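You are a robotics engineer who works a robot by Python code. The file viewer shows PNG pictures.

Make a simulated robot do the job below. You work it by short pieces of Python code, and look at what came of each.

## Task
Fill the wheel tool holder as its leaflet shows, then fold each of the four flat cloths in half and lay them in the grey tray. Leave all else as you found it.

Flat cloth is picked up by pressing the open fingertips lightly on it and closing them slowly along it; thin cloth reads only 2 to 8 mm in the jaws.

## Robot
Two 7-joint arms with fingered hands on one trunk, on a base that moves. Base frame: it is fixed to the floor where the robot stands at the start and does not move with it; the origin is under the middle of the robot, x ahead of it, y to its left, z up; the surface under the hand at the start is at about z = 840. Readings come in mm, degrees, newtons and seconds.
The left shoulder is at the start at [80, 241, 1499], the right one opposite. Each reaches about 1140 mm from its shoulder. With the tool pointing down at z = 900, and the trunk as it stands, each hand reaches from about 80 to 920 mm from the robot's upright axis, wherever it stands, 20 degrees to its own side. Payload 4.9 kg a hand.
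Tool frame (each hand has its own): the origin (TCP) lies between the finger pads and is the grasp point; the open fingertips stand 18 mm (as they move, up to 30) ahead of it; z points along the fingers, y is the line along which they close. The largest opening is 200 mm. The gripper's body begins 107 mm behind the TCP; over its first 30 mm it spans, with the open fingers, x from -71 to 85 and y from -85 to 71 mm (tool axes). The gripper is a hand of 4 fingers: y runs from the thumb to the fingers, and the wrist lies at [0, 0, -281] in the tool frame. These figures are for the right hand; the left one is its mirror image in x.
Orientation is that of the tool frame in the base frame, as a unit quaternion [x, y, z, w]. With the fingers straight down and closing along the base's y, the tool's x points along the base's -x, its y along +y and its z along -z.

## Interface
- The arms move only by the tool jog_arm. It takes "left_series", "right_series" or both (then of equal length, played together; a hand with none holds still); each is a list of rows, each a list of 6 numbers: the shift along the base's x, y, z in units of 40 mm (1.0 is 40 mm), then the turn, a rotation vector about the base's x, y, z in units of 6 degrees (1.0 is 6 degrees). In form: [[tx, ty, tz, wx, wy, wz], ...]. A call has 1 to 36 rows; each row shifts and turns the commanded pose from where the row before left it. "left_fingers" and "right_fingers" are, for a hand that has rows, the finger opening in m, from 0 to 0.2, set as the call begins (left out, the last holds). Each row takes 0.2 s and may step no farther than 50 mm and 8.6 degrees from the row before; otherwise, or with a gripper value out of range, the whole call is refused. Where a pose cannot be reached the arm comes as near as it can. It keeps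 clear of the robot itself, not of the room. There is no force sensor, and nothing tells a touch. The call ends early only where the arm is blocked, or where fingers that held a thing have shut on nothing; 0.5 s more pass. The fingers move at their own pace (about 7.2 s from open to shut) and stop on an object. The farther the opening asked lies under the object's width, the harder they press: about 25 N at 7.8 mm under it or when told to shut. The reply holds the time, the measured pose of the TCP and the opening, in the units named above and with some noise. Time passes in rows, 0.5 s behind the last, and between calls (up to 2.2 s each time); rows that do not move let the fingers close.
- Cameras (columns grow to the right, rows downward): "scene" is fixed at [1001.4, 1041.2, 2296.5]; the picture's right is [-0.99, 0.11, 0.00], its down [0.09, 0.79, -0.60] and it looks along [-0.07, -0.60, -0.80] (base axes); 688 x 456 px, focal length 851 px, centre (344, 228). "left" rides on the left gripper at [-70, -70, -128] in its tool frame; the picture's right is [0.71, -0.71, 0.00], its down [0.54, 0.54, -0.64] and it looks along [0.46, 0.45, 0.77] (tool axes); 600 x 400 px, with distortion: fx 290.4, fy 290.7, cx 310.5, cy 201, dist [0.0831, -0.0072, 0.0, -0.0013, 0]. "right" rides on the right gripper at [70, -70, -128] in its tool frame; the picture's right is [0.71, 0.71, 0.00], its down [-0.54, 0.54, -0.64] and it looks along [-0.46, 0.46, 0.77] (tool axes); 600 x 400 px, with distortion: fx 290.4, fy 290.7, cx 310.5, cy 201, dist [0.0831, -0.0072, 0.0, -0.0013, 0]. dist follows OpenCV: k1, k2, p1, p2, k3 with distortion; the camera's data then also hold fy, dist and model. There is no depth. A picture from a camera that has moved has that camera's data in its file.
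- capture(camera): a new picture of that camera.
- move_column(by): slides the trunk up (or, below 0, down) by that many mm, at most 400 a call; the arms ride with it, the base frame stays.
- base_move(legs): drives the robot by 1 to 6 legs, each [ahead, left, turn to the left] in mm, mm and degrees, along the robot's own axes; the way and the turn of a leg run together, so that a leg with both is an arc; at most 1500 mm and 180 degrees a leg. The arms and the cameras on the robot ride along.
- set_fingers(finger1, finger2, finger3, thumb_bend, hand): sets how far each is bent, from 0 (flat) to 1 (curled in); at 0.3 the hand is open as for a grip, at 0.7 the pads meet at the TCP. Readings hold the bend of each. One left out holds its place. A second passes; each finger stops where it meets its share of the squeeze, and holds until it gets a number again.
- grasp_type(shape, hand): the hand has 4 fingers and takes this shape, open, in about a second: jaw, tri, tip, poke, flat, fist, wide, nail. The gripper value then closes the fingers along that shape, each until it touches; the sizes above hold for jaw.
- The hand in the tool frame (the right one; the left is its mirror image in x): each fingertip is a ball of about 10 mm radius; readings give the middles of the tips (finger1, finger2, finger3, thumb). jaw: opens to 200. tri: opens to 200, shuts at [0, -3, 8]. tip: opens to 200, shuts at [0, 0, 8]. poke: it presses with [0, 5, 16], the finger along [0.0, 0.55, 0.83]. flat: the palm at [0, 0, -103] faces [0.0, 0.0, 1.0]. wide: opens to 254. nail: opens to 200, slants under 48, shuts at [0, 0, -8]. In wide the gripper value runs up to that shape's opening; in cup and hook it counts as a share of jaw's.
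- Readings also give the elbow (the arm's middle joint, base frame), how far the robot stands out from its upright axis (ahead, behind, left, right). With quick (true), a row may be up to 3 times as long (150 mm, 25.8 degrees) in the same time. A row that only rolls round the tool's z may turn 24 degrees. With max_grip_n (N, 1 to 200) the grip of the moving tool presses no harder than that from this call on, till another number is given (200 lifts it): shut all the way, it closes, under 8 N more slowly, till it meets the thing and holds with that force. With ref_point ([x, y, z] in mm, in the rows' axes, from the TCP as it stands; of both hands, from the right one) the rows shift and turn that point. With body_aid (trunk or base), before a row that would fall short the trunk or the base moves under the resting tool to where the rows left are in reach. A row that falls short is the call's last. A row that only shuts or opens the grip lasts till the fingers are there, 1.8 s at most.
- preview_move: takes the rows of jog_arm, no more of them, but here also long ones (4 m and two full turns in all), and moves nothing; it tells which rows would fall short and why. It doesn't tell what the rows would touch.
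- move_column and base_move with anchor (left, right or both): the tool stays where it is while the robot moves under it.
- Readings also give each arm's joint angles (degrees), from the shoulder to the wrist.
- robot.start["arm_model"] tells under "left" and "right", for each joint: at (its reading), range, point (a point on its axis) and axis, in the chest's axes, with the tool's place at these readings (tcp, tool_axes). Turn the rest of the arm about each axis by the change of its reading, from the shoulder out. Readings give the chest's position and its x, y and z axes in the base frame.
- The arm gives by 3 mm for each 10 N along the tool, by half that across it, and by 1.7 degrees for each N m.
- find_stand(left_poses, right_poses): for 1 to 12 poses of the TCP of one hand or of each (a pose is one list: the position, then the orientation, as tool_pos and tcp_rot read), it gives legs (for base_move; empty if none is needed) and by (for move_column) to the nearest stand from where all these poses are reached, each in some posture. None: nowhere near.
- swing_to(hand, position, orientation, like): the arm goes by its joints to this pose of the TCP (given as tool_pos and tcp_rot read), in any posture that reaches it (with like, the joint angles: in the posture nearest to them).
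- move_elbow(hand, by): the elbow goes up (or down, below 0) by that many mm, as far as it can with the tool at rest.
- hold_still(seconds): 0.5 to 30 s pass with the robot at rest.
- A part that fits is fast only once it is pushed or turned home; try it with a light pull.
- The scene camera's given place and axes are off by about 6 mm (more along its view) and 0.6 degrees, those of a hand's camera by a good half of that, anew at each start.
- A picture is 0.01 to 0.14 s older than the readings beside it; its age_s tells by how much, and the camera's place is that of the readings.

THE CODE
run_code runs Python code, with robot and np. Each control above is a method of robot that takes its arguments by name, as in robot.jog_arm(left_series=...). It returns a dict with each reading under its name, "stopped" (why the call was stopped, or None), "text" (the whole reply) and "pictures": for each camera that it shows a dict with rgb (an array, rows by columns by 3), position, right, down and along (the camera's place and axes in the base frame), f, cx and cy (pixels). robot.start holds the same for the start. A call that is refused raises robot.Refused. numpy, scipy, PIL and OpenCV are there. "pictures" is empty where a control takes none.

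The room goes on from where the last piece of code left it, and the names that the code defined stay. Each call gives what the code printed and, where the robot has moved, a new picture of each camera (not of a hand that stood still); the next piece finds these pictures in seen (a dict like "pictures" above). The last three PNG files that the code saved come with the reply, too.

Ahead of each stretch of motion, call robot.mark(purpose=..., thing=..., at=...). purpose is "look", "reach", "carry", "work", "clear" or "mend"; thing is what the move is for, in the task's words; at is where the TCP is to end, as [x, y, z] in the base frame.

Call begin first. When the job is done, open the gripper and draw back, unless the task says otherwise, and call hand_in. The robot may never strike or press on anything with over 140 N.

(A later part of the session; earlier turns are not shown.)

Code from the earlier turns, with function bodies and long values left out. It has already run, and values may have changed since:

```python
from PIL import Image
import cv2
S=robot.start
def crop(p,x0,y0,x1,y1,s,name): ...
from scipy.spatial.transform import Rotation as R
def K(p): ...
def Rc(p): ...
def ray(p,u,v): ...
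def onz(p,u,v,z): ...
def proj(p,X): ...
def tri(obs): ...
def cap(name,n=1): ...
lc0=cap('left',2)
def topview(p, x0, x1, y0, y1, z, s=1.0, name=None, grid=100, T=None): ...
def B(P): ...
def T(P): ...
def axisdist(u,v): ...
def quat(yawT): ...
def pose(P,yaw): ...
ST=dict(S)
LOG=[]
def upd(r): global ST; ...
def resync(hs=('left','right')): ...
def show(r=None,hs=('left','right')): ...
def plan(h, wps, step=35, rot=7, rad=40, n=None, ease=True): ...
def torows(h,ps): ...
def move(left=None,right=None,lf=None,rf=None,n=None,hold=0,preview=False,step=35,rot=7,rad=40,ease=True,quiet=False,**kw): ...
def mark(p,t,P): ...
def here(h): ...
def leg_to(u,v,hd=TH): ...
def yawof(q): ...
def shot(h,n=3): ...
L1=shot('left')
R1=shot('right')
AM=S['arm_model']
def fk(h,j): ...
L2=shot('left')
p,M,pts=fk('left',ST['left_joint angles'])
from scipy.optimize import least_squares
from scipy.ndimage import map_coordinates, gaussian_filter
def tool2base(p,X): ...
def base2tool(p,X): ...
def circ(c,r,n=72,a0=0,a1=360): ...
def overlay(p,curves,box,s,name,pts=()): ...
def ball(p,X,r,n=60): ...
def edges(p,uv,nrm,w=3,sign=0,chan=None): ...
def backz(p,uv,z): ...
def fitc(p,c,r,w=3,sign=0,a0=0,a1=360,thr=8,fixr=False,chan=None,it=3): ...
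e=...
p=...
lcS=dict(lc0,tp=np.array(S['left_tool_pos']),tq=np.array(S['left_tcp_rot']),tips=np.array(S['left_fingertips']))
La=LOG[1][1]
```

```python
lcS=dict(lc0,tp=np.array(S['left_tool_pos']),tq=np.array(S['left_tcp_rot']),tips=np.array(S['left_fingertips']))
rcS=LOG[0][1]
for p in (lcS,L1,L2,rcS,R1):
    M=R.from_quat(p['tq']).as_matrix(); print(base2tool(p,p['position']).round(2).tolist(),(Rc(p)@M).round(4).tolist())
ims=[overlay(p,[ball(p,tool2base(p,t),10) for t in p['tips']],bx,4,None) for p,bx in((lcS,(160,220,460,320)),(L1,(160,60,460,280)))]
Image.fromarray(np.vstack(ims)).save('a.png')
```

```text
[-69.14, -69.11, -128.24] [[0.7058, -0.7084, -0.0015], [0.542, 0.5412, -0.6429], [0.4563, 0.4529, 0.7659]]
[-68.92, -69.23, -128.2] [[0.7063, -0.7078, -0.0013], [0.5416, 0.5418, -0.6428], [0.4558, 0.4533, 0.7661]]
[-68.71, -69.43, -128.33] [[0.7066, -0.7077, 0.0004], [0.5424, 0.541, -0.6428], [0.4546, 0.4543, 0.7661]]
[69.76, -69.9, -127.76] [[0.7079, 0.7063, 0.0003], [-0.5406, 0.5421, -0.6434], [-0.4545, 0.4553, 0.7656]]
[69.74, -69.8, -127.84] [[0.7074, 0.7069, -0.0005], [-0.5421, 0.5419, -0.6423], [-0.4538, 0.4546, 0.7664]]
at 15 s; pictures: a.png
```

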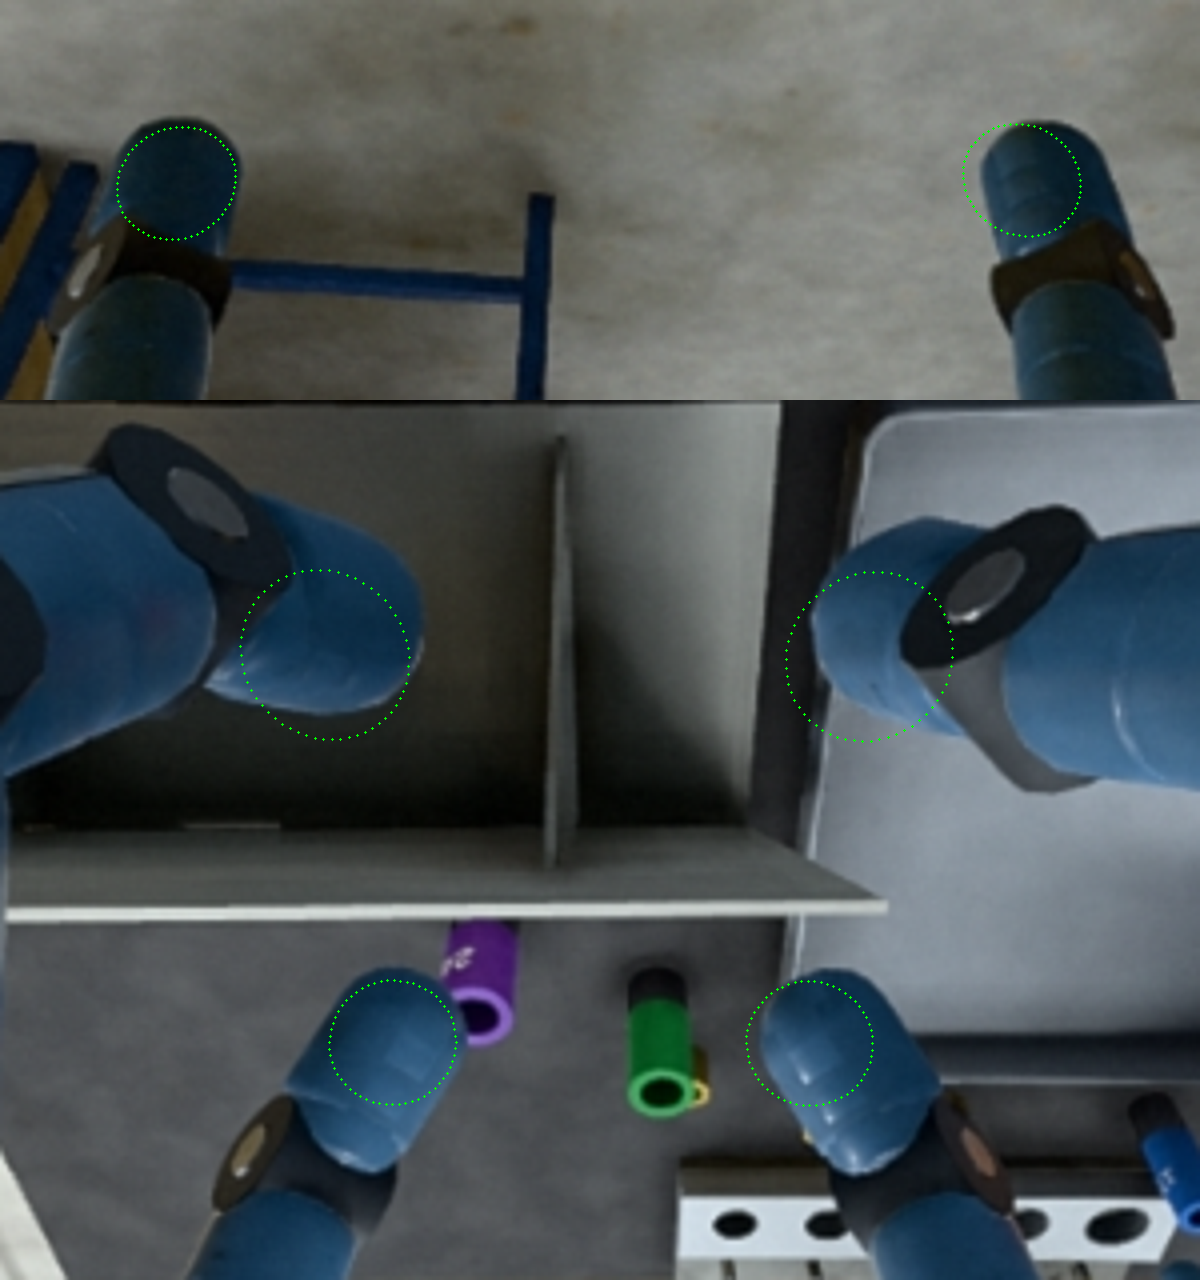

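```python
s40,c40=np.sin(np.radians(40)),np.cos(np.radians(40));k=np.sqrt(.5)
MNT={'left':(np.array([-68.95,-69.25,-128.25]),np.array([[k,-k,0],[c40*k,c40*k,-s40],[s40*k,s40*k,c40]])),
     'right':(np.array([69.75,-69.85,-127.8]),np.array([[k,k,0],[-c40*k,c40*k,-s40],[-s40*k,s40*k,c40]]))}
CAL={'left':np.zeros(6),'right':np.zeros(6),'scene':np.zeros(6)}
def cal(p,h,x=None):
    x=CAL[h] if x is None else x
    raw=p.get('raw',p); q=dict(raw); q['raw']=raw; q['h']=h
    U,_,Vt=np.linalg.svd(Rc(raw));M=U@Vt
    q['position']=np.array(raw['position'])+M.T@x[:3]
    M2=R.from_rotvec(np.radians(x[3:])).as_matrix().T@M
    q['right'],q['down'],q['along']=M2
    if h!='scene':
        Rt=M.T@MNT[h][1]; q['tq']=R.from_matrix(Rt).as_quat(); q['tp']=np.array(raw['position'])-Rt@MNT[h][0]
    return q
def tipedges(p,i,a0,a1,x,h,rad=10.3,w=4):
    q=cal(p,h,x);X=tool2base(q,p['tips'][i]);uv=proj(q,ball(q,X,rad,120));c=proj(q,X)[0]
    n=uv-c;n/=np.linalg.norm(n,axis=1)[:,None];a=np.degrees(np.arctan2(-n[:,1],n[:,0]));m=((a-a0)%360)<((a1-a0)%360)
    e,g=edges(p,uv[m],n[m],w,-1,[-1.5,0,1.5]);return e[g>4]
def tipres(p,i,e,x,h,rad):
    q=cal(p,h,x);X=tool2base(q,p['tips'][i]);d=X-q['position'];L=np.linalg.norm(d)
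    pt=cv2.undistortPointsIter(e.reshape(-1,1,2),K(p),np.array(p['dist']),None,None,(3,30,1e-9))[:,0]
    r=np.c_[pt,np.ones(len(pt))]@Rc(q);r/=np.linalg.norm(r,axis=1)[:,None]
    return (np.arccos(r@d/L)-np.arcsin(rad/L))*290
for p in (lcS,L1,L2): print([proj(p,tool2base(p,t))[0].round() for t in p['tips']])
x=np.array([-2.5,3,0,0,0,0.]);rad=10.3
def arcs(p):
    out=[]
    for i,t in enumerate(p['tips']):
        u,v=proj(p,tool2base(p,t))[0]
        if not(20<u<580 and 20<v<380): continue
        if v>180: out.append((i,-15,145) if u<310 else (i,35,195))
        else: out.append((i,-90,55) if u<310 else (i,125,270))
    return out
for it in range(3):
    TE=[(p,i,tipedges(p,i,a0,a1,x,'left',rad,4 if it==0 else 2.5)) for p in(lcS,L1,L2) for i,a0,a1 in arcs(p)]
    f=lambda y:np.concatenate([tipres(p,i,e,y[:6],'left',y[6])*.3 for p,i,e in TE]+[y[:3]/3,y[3:6]/.3])
    s=least_squares(f,np.r_[x,rad],loss='soft_l1');x=s.x[:6];rad=s.x[6];print(s.x.round(2).tolist(),np.std(s.fun[:-6])/.3)
ims=[]
for p,bx in((lcS,(160,220,460,320)),(L1,(160,60,460,280))):
    q=cal(p,'left',x);ims.append(overlay(q,[ball(q,tool2base(q,t),rad) for t in p['tips']],bx,4,None,pts=[]))
Image.fromarray(np.vstack(ims)).save('a.png')
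xl=x.copy()
for z in (920,925,930):
    q1,q2=cal(L1,'left',x),cal(L2,'left',x)
    c,r_,e,m=fitc(q2,T(onz(q2,307.3,117.7,z)),15.5*(1138-z)/215);c2,r2,e2,m2=fitc(q1,T(onz(q1,282,-1,z)),15.5*(1328-z)/405)
    print(z,c,round(r_,2),len(e),round(m,2),'|',c2,round(r2,2),len(e2))
print(T(q2['tp']))
```

```text
[array([103.,   9.]), array([204., 265.]), array([415., 264.]), array([516.,  13.])]
[array([241., 124.]), array([258., 220.]), array([362., 220.]), array([376., 124.])]
[array([253., 132.]), array([266., 212.]), array([352., 214.]), array([364., 134.])]
[-2.56, 2.42, 6.48, 0.17, 0.12, -0.17, 10.13] 0.7382835302290046
[-2.45, 2.15, 7.45, 0.18, 0.11, -0.26, 10.23] 0.7915220365159922
[-2.39, 2.08, 7.83, 0.19, 0.11, -0.28, 10.26] 0.8377254738666928
920 [1001.9  775.5  920. ] 15.93 90 0.05 | [1002.4  775.2  920. ] 16.2 39
925 [1004.2  775.5  925. ] 15.55 90 0.05 | [1002.9  774.8  925. ] 16.0 39
930 [1006.4  775.4  930. ] 15.18 90 0.05 | [1003.4  774.4  930. ] 15.8 39
[1006.6  770.9 1010.3]
at 15 s; pictures: a.png
```

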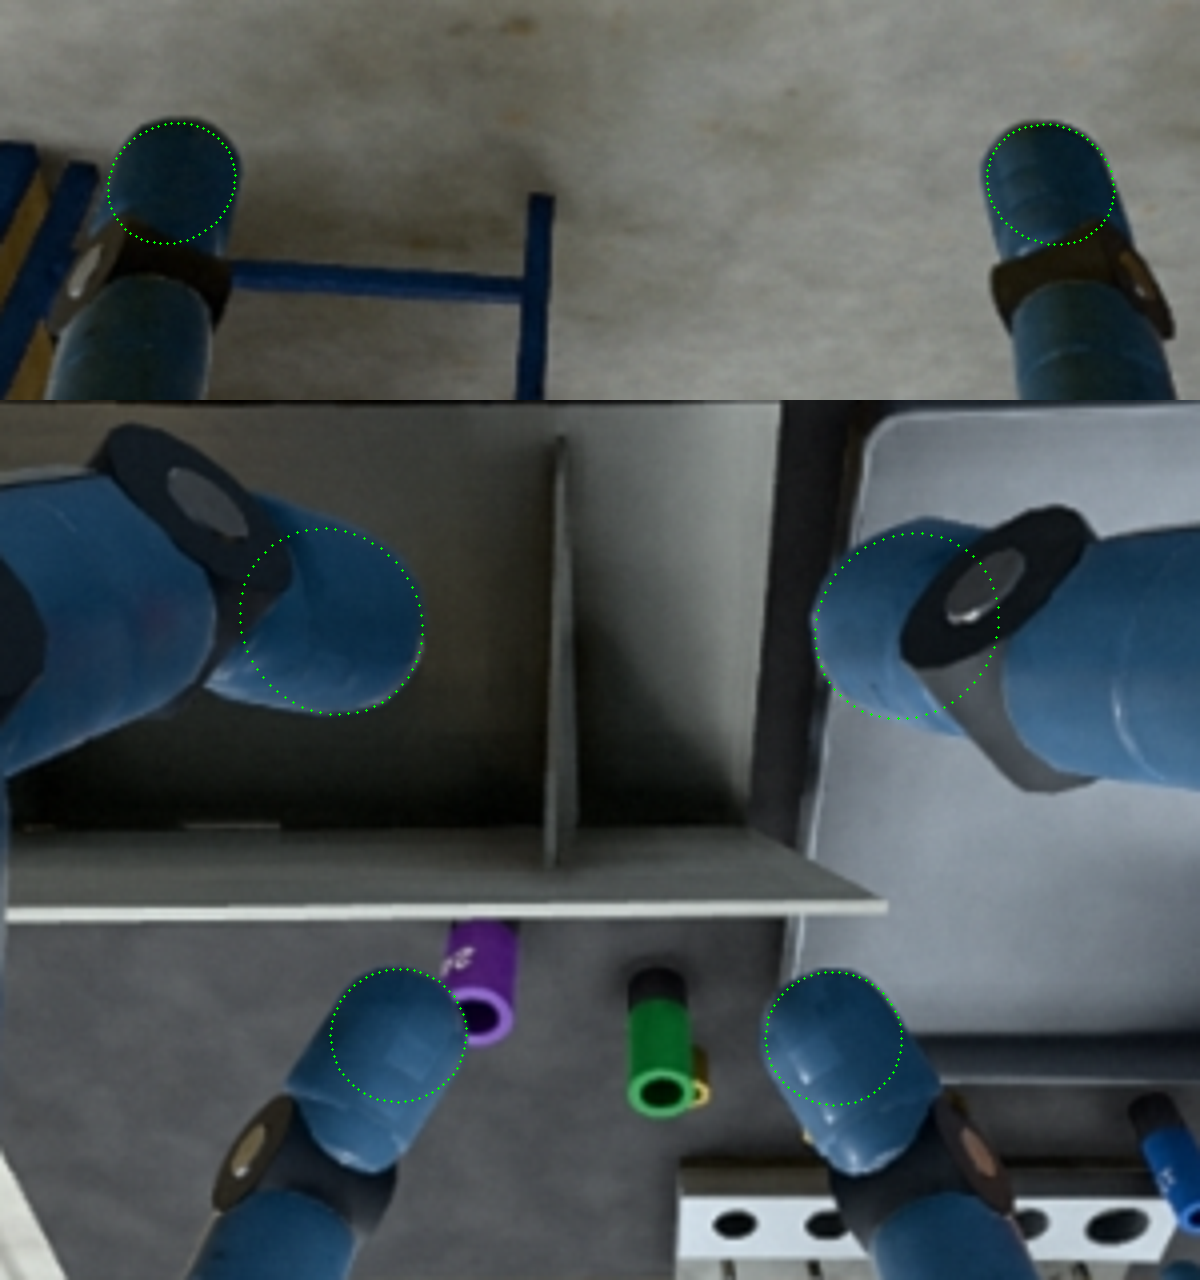

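```python
def tiles(p,pts,half=20,s=7):
    out=[]
    for (u,v) in pts:
        u,v=int(round(u)),int(round(v))
        im=np.array(Image.fromarray(p['rgb']).crop((u-half,v-half,u+half,v+half)).resize((2*half*s,2*half*s),Image.BICUBIC))
        out.append(im)
    return out
D2=[(226,98),(391,116),(231,243),(395,243),(148,110),(499,105),(192,317),(433,315)]
D1=[(212,86),(407,106),(222,248),(402,248),(128,98),(517,93),(186,320),(441,320)]
D0=[(182,288),(443,290),(38,64),(578,68)]
def gam(im): return (255*(im/255.)**.6).astype(np.uint8)
t=tiles(L2,D2,30,5)+tiles(L1,D1,30,5)+tiles(lcS,D0,30,5)
Image.fromarray(gam(np.vstack([np.hstack(t[i:i+4]) for i in range(0,20,4)]))).save('a.png')
```

```text
at 15 s; pictures: a.png
```

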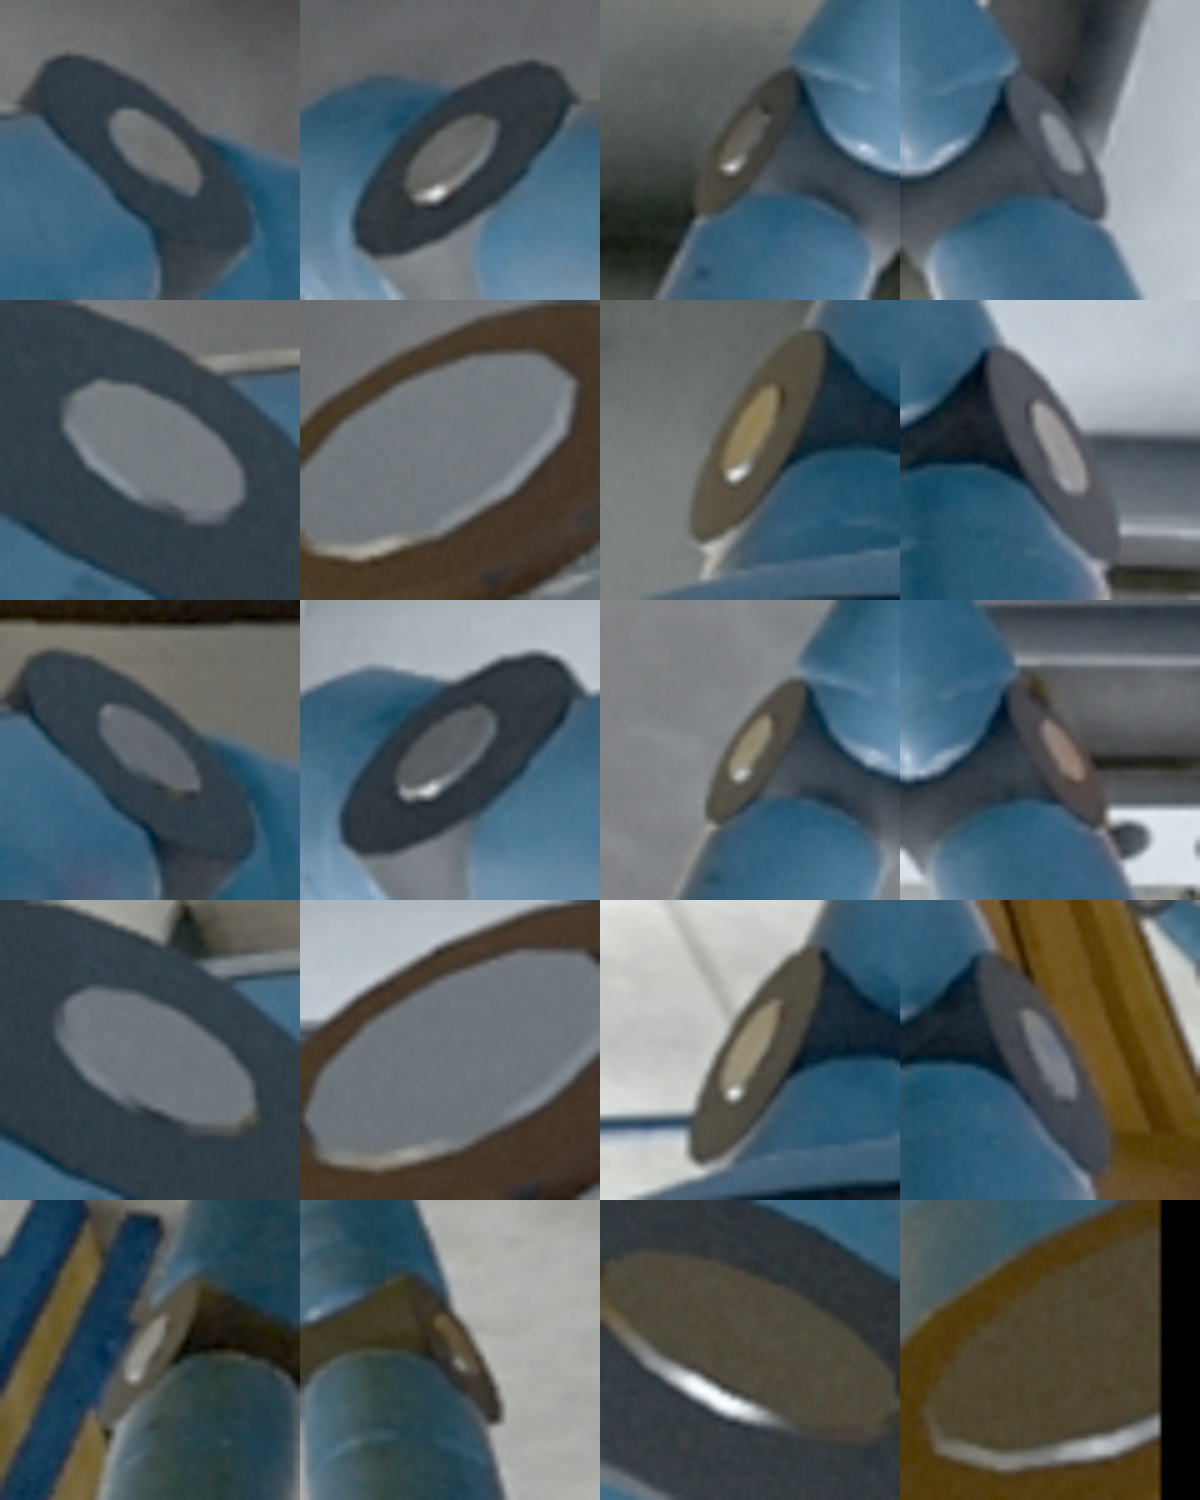

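```python
DO=[(L2,[(226.7,97.9),(229.5,241.1),(397.1,241.1)],[(148.1,109.5),(192.1,313.1),(434.1,313.7)]),
    (L1,[(211.5,85.3),(222.1,246.9),(404.3,247.5)],[(128.5,99.5),(185.9,319.7),(440.3,320.1)])]
ER=np.array([[-1,0,0],[0,1,0],[1,0,0.]]);EW=np.array([[0,-1,0],[-1,0,0],[0,-1,0.]])
def dres(y):
    x=y[:6];out=[]
    for k,(p,d,m) in enumerate(DO):
        q=cal(p,'left',x);rr=np.array([p['tips'][i]@ER[i] for i in range(3)]);dr=rr-rr.mean()
        for j,ob in enumerate((d,m)):
            r_,z_=y[10+k*4+j*2:12+k*4+j*2]
            X=ER*(r_+dr*(.8,.5)[j])[:,None]+EW*y[8+j]+[0,0,z_]
            out.append((proj(q,tool2base(q,X))-ob).ravel()/.6)
    return np.concatenate(out)
def tipres2(p,i,e,x,h,rad,ext):
    t=np.array(p['tips'][i]);er=np.array([t[0],t[1],0]);rr=np.linalg.norm(er);er/=rr
    an=np.radians(np.interp(rr,[10,110],[62,5]));tt=p['tips'].copy();tt[i]=t+ext*(-np.sin(an)*er+[0,0,np.cos(an)])
    return tipres(dict(p,tips=tt),i,e,x,h,rad)
f=lambda y:np.concatenate([dres(y)]+[tipres2(p,i,e,y[:6],'left',y[6],y[7])*.2 for p,i,e in TE]+[y[:3]/[3,3,5],y[3:6]/.3,[y[7]/2]])
y0=np.r_[xl,10.2,0,12,14,58,-10,75,-45,64,-10,78,-45]
s=least_squares(f,y0,loss='soft_l1');print(s.x.round(2).tolist());print(dres(s.x)*.6)
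J=s.jac;print(np.sqrt(np.diag(np.linalg.inv(J.T@J)))[:8].round(2).tolist())
x=s.x[:6];CAL['left']=x.copy()
for z in (920,925,930):
    q1,q2=cal(L1,'left',x),cal(L2,'left',x)
    c,r_,e,m=fitc(q2,T(onz(q2,307.3,117.7,z)),15.5*(1138-z)/215);c2,r2,e2,m2=fitc(q1,T(onz(q1,282,-1,z)),15.5*(1328-z)/405)
    print(z,c,round(r_,2),len(e),round(m,2),'|',c2,round(r2,2),len(e2))
```

```text
[-1.88, 1.28, 6.41, -0.25, 0.01, -0.17, 10.86, -1.63, 10.31, 10.89, 58.0, -10.84, 73.24, -48.33, 65.17, -10.81, 77.92, -49.7]
[-0.1  0.   0.1 -0.4 -0.1  0.3  0.1 -0.2  0.6  0.1  0.1  0.2  0.2 -0.1
 -0.2  0.   0.   0.   0.1 -0.2  0.3 -0.   0.1  0.3]
[0.52, 0.81, 1.73, 0.22, 0.17, 0.09, 0.4, 0.85]
920 [1001.2  775.3  920. ] 16.05 90 0.05 | [1000.8  774.9  920. ] 16.23 39
925 [1003.5  775.3  925. ] 15.68 90 0.05 | [1001.3  774.5  925. ] 16.03 39
930 [1005.8  775.2  930. ] 15.3 90 0.05 | [1001.8  774.1  930. ] 15.83 39
at 15 s; pictures: none, as the robot has not moved
```

```python
def tcp(h):
    p=cal(robot.capture(camera=h)['pictures'][h],h);return T(p['tp'])
def cshot(h,n=3):
    p=shot(h,n);q=cal(p,h);q['tips']=p.get('tips');q['raw']=p;return q
off=here('left')-tcp('left');print(off)
mark('reach','red socket',[1002.5,775.3,911])
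g=np.array([1002.5,775.3,911])+off
r=move(left=[(g+[0,0,50],45),(g,45)],lf=46,step=20)
L3=cshot('left');print(T(L3['tp']))
crop(L3,150,50,470,300,4,'a.png')
p,M,pts=fk('left',ST['left_joint angles']);print(T(pts)[3:6])
```

```text
[-0.6  1.1 -0.3]
t 16.9 stopped None
left T [1002.   775.7  910.4] cmd [1001.9  776.4  910.7] yaw/tilt [45.   0.2] open 45.8 elbow [ 634.8  603.  1303. ] j [-10.0, 62.8, 77.3, 41.3, -62.6, -77.5, 104.1]
   tips [[-31.4, 0.3, 7.5], [0.1, 33.3, 7.7], [31.2, 0.0, 8.1], [-0.4, -33.5, 8.1]] [0.61, 0.61, 0.61, 0.61]
[1002.   775.4  910.5]
[[ 635.3  604.2 1302.7]
 [ 761.5  636.7 1255.7]
 [ 996.8  777.3 1195.4]]
at 17 s; pictures: scene, left, a.png
```

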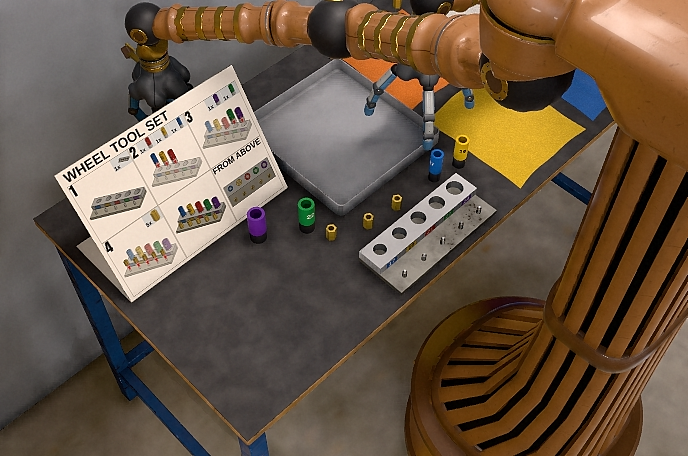

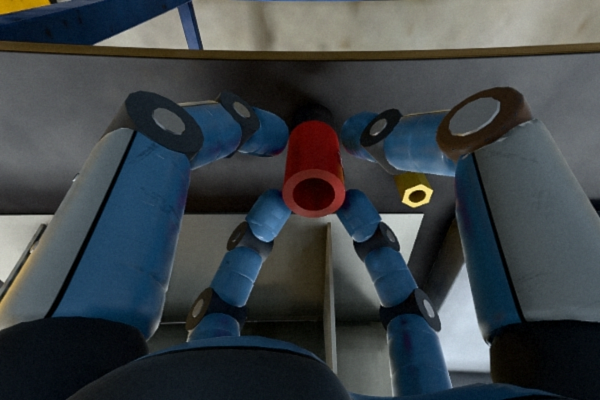

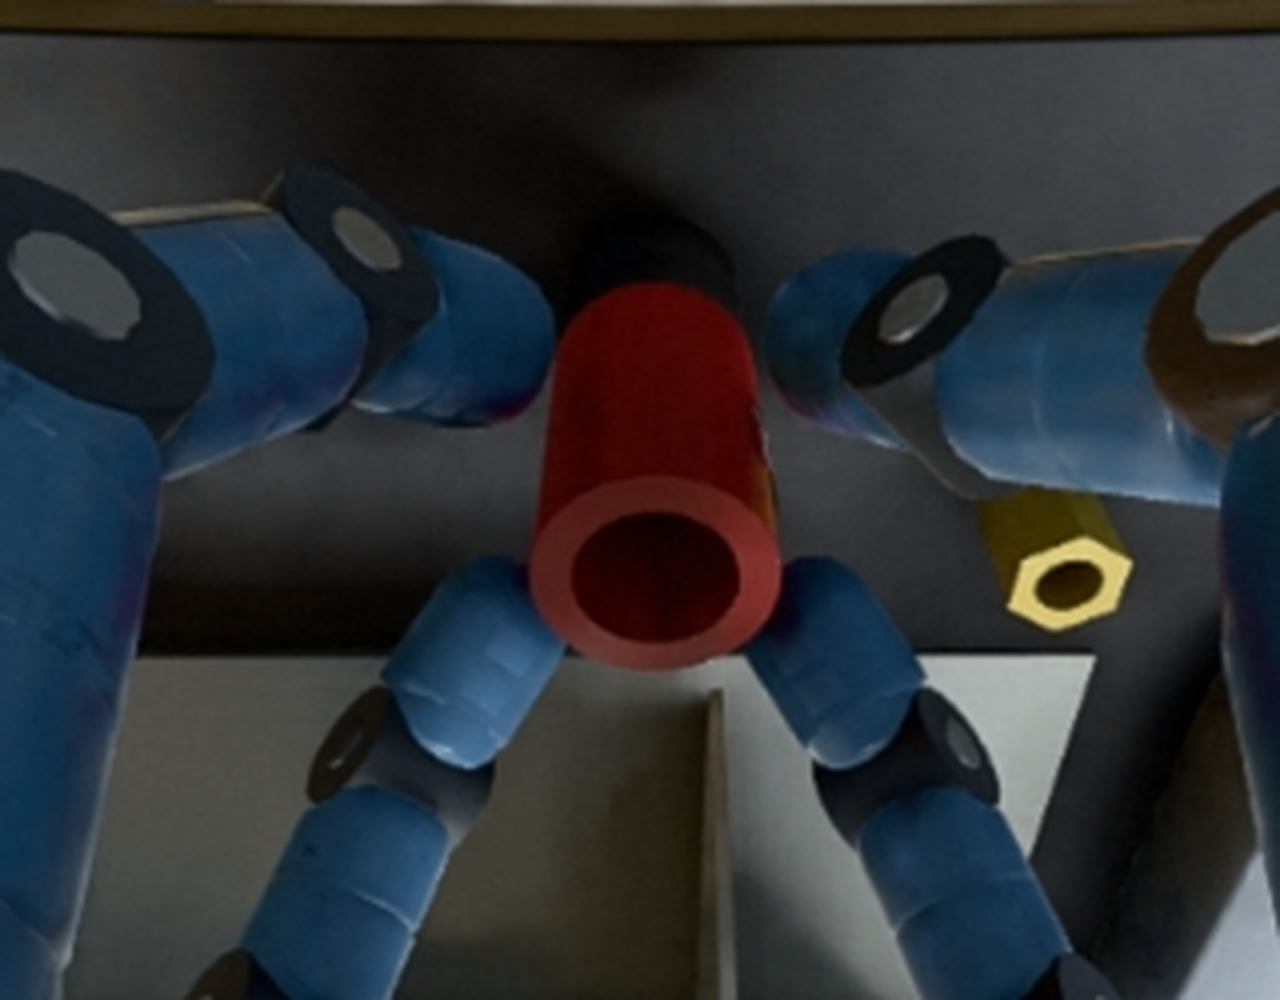

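```python
q1,q2=cal(L1,'left'),cal(L2,'left')
for z in (920,922.5,925):
    c3,r3,e3,m3=fitc(L3,T(onz(L3,313.5,193,z)),16*(1033-z)/111,w=2.5,thr=5)
    c,r_,e,m=fitc(q2,T(onz(q2,307.3,117.7,z)),15.5*(1138-z)/215)
    print(z,c3,round(r3,2),len(e3),round(m3,2),'|',c,round(r_,2))
print(tri([(L3,417,196),(q1,343,30.5)]),T(tri([(L3,417,196),(q1,343,30.5)])[0]))
overlay(L3,[e3],(260,90,370,230),8,'a.png');
```

```text
920 [1001.8  775.6  920. ] 15.9 84 0.05 | [1001.2  775.3  920. ] 16.05
922.5 [1003.8  775.6  922.5] 15.56 84 0.05 | [1002.3  775.3  922.5] 15.87
925 [1005.9  775.7  925. ] 15.21 84 0.05 | [1003.5  775.3  925. ] 15.68
(array([1141.5, -325.6,  869.1]), [array([ 0.3, -0.1]), array([-0.2,  0.1])]) [959.4 699.  869.1]
at 17 s; pictures: a.png
```

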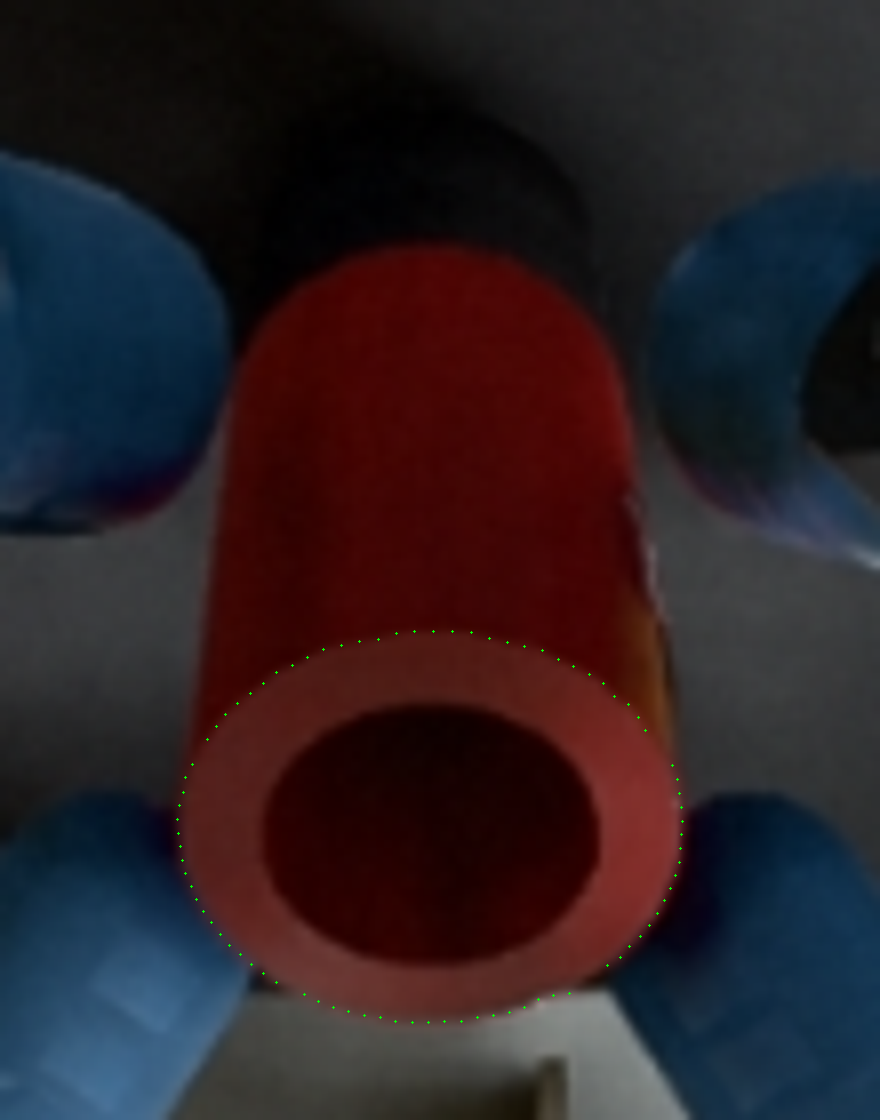

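```python
mark('reach','red socket',[1000.7,775.5,911])
r=move(left=[(here('left')+[-1.2,0,0],45)],lf=0,hold=5,max_grip_n=20)
L4=cshot('left');print(T(L4['tp']))
c4,r4,e4,m4=fitc(L4,T(onz(L4,313.5,193,918.5)),16.1,w=3,thr=5);print(c4,r4,m4)
Image.fromarray(gam(overlay(L4,[],(230,80,400,250),6,None))).save('a.png')
```

```text
t 18.8 stopped None
left T [1001.   775.9  911.1] cmd [1000.7  776.4  910.7] yaw/tilt [45.   0.1] open 28.1 elbow [ 634.5  599.4 1302. ] j [-10.5, 62.7, 77.4, 42.2, -62.4, -77.7, 103.7]
   tips [[-23.1, -0.8, 7.8], [0.1, 22.5, 7.0], [21.4, -0.6, 8.2], [-0.4, -22.4, 7.1]] [0.65, 0.65, 0.65, 0.64]
[1000.9  775.6  911.1]
[999.6 775.8 918.5] 16.282437938066824 0.06058843610505349
at 19 s; pictures: scene, left, a.png
```

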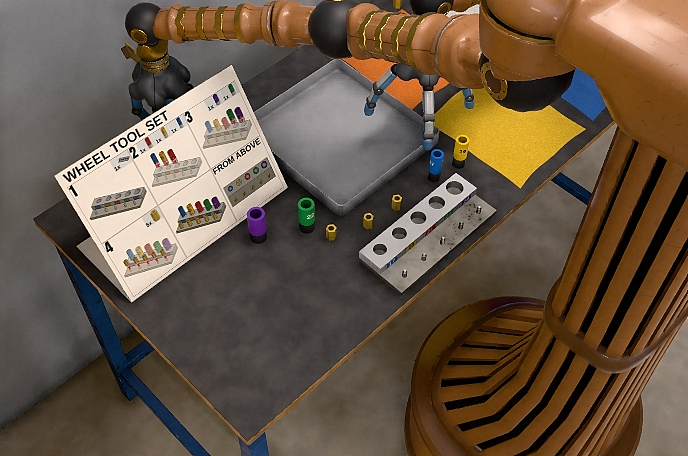

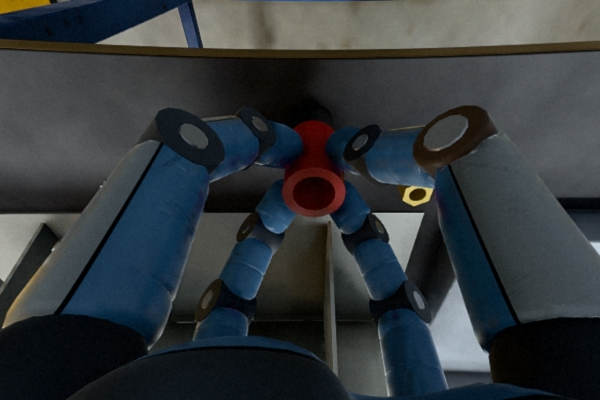

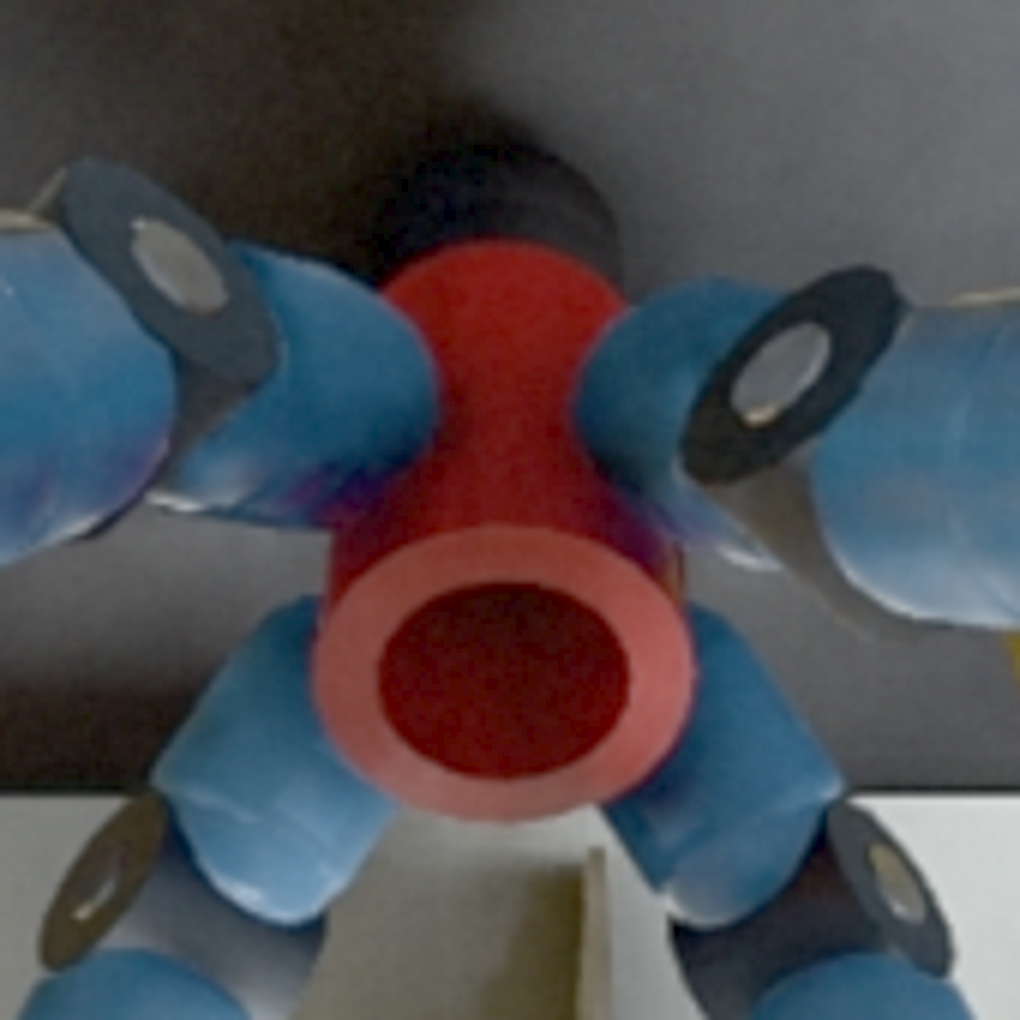

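```python
def ik(h,P,q,like,w=.02):
    lo,hi=np.array(AM[h]['range']).T;Pb=B(P);like=np.array(like,float)
    def f(j):
        p,M,_=fk(h,j);return np.r_[p-Pb,np.degrees((R.from_matrix(M)*q.inv()).as_rotvec())*3,(j-like)*w]
    s=least_squares(f,np.clip(like,lo+1,hi-1),bounds=(lo,hi));return s.x,np.abs(s.fun[:6]).max()
j0=ST['left_joint angles']
ja,e=ik('left',[1000,775,1240],quat(45),j0);print(ja,e)
for end in ([560,640,1130],[600,700,1150],[520,600,1080]):
  for like in ([38,60,-90,119,60,-100,0],):
    jb,e=ik('left',end,quat(45),like);print(end,jb,e,T(fk('left',jb)[2][3]))
    for t in np.linspace(0,1,9):
        p,M,pts=fk('left',ja+(jb-ja)*t);print('  ',T(p),np.round(yawof(R.from_matrix(M))),T(pts[3]))
move(left=[([1000.7,776,1240],45),([700,660,1240],45),([468,545,1050],45),([468,545,930],45)],preview=True)
```

```text
[ -17.2   80.7   69.8   62.2  -72.  -103.    94.2] 0.0026880511261424545
[560, 640, 1130] [  68.4   84.8 -104.2  145.1   75.3  -86.3 -146.8] 0.02286876152308283 [ 436.7 1034.3 1448.1]
   [1000.  775. 1240.] [45.  0.] [ 667.6  539.9 1440.7]
   [1024.2  932.7 1433.8] [24. 27.] [ 679.7  614.1 1457.8]
   [1000.4  998.5 1651.9] [ 6. 54.] [ 678.8  685.1 1471.1]
   [ 964.3  945.3 1826.1] [-29.  78.] [ 666.6  752.7 1479.2]
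   [ 951.7  805.  1882.4] [-160.   91.] [ 644.2  817.1 1481.5]
   [ 959.1  658.4 1783. ] [-173.   87.] [ 611.1  878.8 1478.2]
   [ 931.9  582.  1557.5] [147.  67.] [ 566.2  937.  1470.3]
   [ 803.6  592.9 1300.6] [77. 36.] [ 508.2  990.  1459.6]
   [ 560.  640. 1130.] [45.  0.] [ 436.7 1034.3 1448.1]
[600, 700, 1150] [  75.8   81.3  -97.4  139.2   78.7  -91.9 -160.8] 0.0214416575117053 [ 383.6 1053.9 1425.4]
   [1000.  775. 1240.] [45.  0.] [ 667.6  539.9 1440.7]
   [1020.3  939.3 1418.1] [23. 25.] [ 679.6  621.7 1453.9]
   [ 996.2 1021.2 1617.8] [ 2. 50.] [ 676.3  700.6 1463.6]
   [ 963.2  995.8 1779.5] [-47.  72.] [ 659.4  775.2 1468.6]
   [ 954.6  889.9 1837.9] [-149.   83.] [ 630.   845.2 1468.2]
   [ 965.   771.4 1757.1] [-167.   80.] [ 588.1  909.9 1462.6]
   [ 942.5  702.  1558.6] [148.  62.] [ 533.2  968.1 1452.6]
   [ 825.3  692.5 1321.6] [79. 34.] [ 464.9 1017.3 1439.6]
   [ 600.  700. 1150.] [45.  0.] [ 383.6 1053.9 1425.4]
[520, 600, 1080] [  57.4   91.5 -118.2  147.    67.3  -73.9 -132.2] 1.8735211169743047 [ 507.5  992.6 1490.8]
   [1000.  775. 1240.] [45.  0.] [ 667.6  539.9 1440.7]
   [1033.3  921.1 1460.3] [25. 30.] [ 679.6  602.4 1465.3]
   [1010.5  959.7 1706.8] [11. 60.] [ 681.3  661.4 1485.3]
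   [ 968.2  862.8 1895.8] [10. 87.] [ 675.   717.5 1499.1]
   [ 947.   673.9 1940.9] [-177.  102.] [ 661.3  772.4 1506. ]
   [ 948.1  495.7 1804.9] [177.  96.] [ 639.7  827.7 1506.7]
   [ 916.3  425.7 1534.2] [141.  72.] [ 608.3  884.  1502.7]
   [ 779.6  484.4 1247.8] [71. 38.] [ 564.8  940.  1496.5]
   [ 521.3  599.8 1079.4] [45.  1.] [ 507.5  992.6 1490.8]
34 left hand would fall short: row 27, 28, 29 (row 27: joint 4 at its end (1 is at the shoulder); short by 8.0 mm and 0.0 degrees; another posture of the arm reaches the last pose; with body_aid the robot looks for a place from which the rows are in reach)
left fingertips at the last pose, as now bent (base frame): [[740.0, -37.0, 922.0], [720.0, -12.0, 923.0], [695.0, -31.0, 922.0], [714.0, -56.0, 923.0]]
at 19 s; pictures: scene
```

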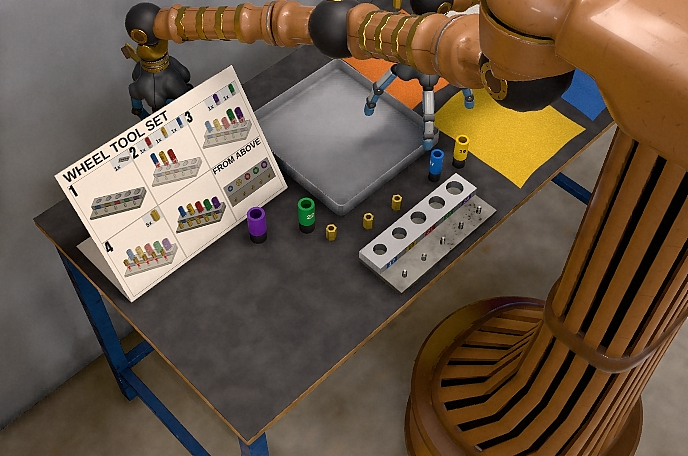

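```python
mark('carry','red socket',[1000,770,1010])
r=move(left=[([1000.7,776,960],45),([1000,765,1010],40)],right=[([526,348,985],45)],rf=55,step=22,hold=0)
r=upd(robot.move_elbow(hand='left',by=-200));show(r);print(r['text'][:300])
```

```text
t 21.4 stopped None
left T [1000.1  765.  1009.6] cmd [1000.  765. 1010.] yaw/tilt [40.   0.3] open 28.1 elbow [ 641.   552.5 1330. ] j [-16.6, 66.6, 75.9, 55.6, -62.7, -87.8, 93.8]
   tips [[-23.1, -0.8, 7.8], [0.1, 22.5, 7.0], [21.4, -0.6, 8.2], [-0.4, -22.4, 7.1]] [0.65, 0.65, 0.65, 0.64]
right T [525.8 348.  985.3] cmd [526. 348. 985.] yaw/tilt [45.   0.2] open 61.6 elbow [ 518.8  -65.2 1234. ] j [42.8, 55.8, -113.4, 133.3, 49.7, -98.4, -40.7]
   tips [[32.9, -0.1, 5.2], [-0.2, 32.9, 5.6], [-33.0, -0.2, 6.2], [-0.4, -41.8, 7.8]] [0.61, 0.61, 0.61, 0.56]
t 24.1 stopped None
left T [1000.   765.1 1010. ] cmd [1000.  765. 1010.] yaw/tilt [40.   0.2] open 27.8 elbow [ 591.4  683.9 1233. ] j [7.5, 48.5, 5.6, 56.0, -4.1, -104.0, 118.2]
   tips [[-23.1, -0.8, 7.8], [0.1, 22.5, 7.0], [21.4, -0.6, 8.2], [0.3, -23.0, 7.7]] [0.65, 0.66, 0.65, 0.64]
right T [524.8 349.  985.9] cmd [526. 348. 985.] yaw/tilt [45.   0.2] open 54.7 elbow [ 518.8  -65.2 1234. ] j [42.7, 55.8, -113.4, 133.4, 49.7, -98.5, -40.6]
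   tips [[36.8, 0.5, 8.4], [-0.3, 37.0, 7.8], [-37.0, -0.3, 7.5], [0.5, -38.1, 7.6]] [0.59, 0.59, 0.59, 0.59]
time_s: 24.1
left_tool_pos: [1218.6, -317.0, 1010.0]
left_tcp_rot: [0.105, 0.995, -0.001, -0.001]
left_opening: 27.8
left_shape: jaw
left_bend: [0.65, 0.66, 0.65, 0.64]
left_fingertips: [[-23.1, -0.8, 7.8], [0.1, 22.5, 7.0], [21.4, -0.6, 8.2], [0.3, -23.0, 7.7]]
left_joint angles: [7.5, 48.5, 5.6, 5
at 24 s; pictures: scene, right, left
```

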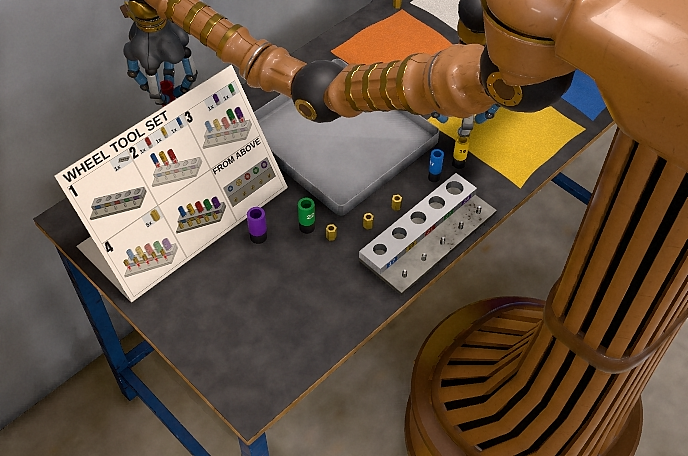

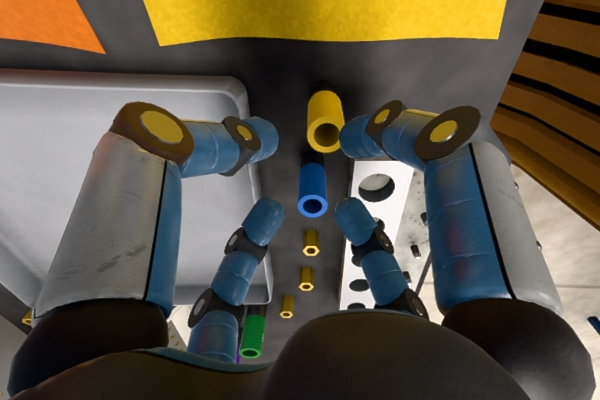

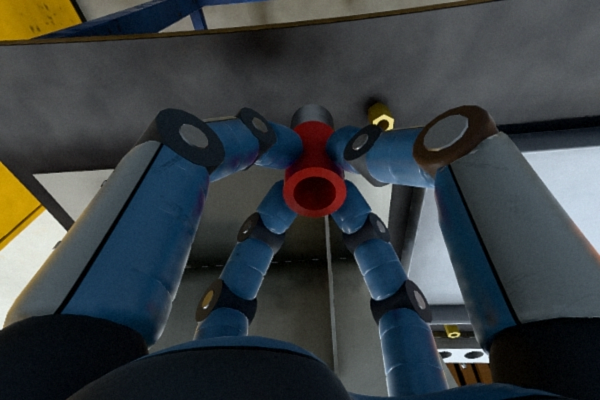

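```python
L5=cshot('left');R2=shot('right')
path=[([1000,565,1010],-20),([780,550,1000],-80),([600,550,990],-125),([468,545,975],-135)]
move(left=path,preview=True,rot=8)
mark('carry','red socket',[800,550,1000])
r=move(left=[([1000,560,1010],-20),([800,550,1000],-70)],rot=8,rad=70)
L6=cshot('left')
```

```text
27 every row is in reach
left fingertips at the last pose, as now bent (base frame): [[694.0, -31.0, 967.0], [714.0, -56.0, 968.0], [739.0, -36.0, 967.0], [720.0, -11.0, 969.0]]
t 28.0 stopped None
left T [ 799.8  548.8 1000.2] cmd [ 800.  550. 1000.] yaw/tilt [-70.1   0.3] open 27.8 elbow [ 468.1  759.9 1137. ] j [36.1, 33.5, -61.0, 101.8, 32.3, -115.2, 55.9]
   tips [[-23.0, -1.5, 8.4], [0.1, 22.5, 7.0], [21.4, -0.6, 8.2], [0.5, -23.2, 7.9]] [0.65, 0.66, 0.65, 0.64]
at 28 s; pictures: scene, left
```

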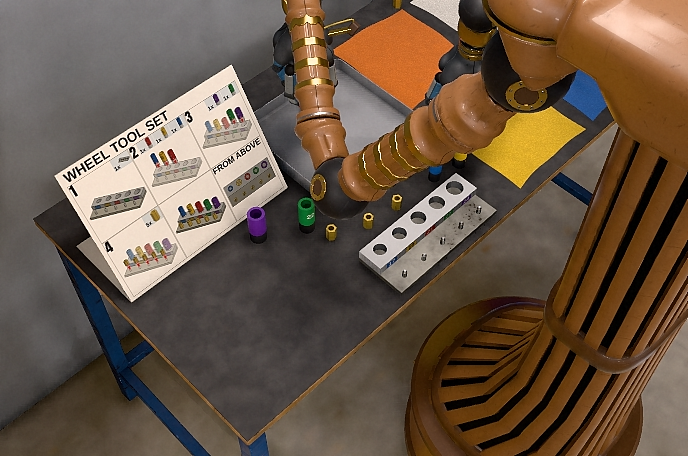

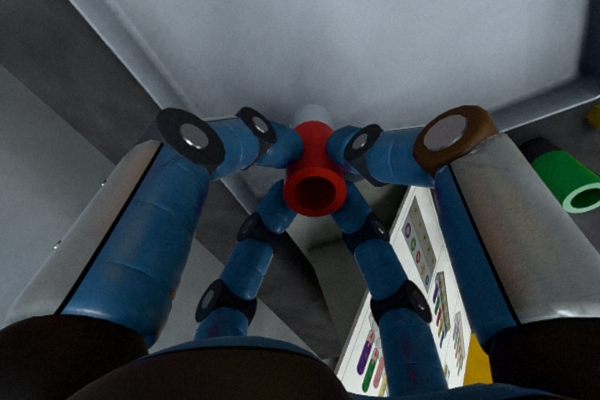

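```python
mark('carry','red socket',[505,548,990])
r=move(left=[([505,548,990],-135)],rot=8)
L7=cshot('left');R3=shot('right')
crop(L7,120,0,500,240,3.6,'a.png')
```

```text
t 31.2 stopped None
left T [504.6 546.4 990.6] cmd [505. 548. 990.] yaw/tilt [-135.1    0.1] open 28.1 elbow [ 428.5  954.5 1251. ] j [64.2, 59.1, -122.0, 141.6, 47.1, -96.8, 39.0]
   tips [[-22.6, 0.3, 7.9], [0.1, 22.5, 7.0], [21.4, -0.6, 8.2], [-0.4, -23.1, 7.4]] [0.65, 0.66, 0.65, 0.64]
at 31 s; pictures: scene, left, a.png
```

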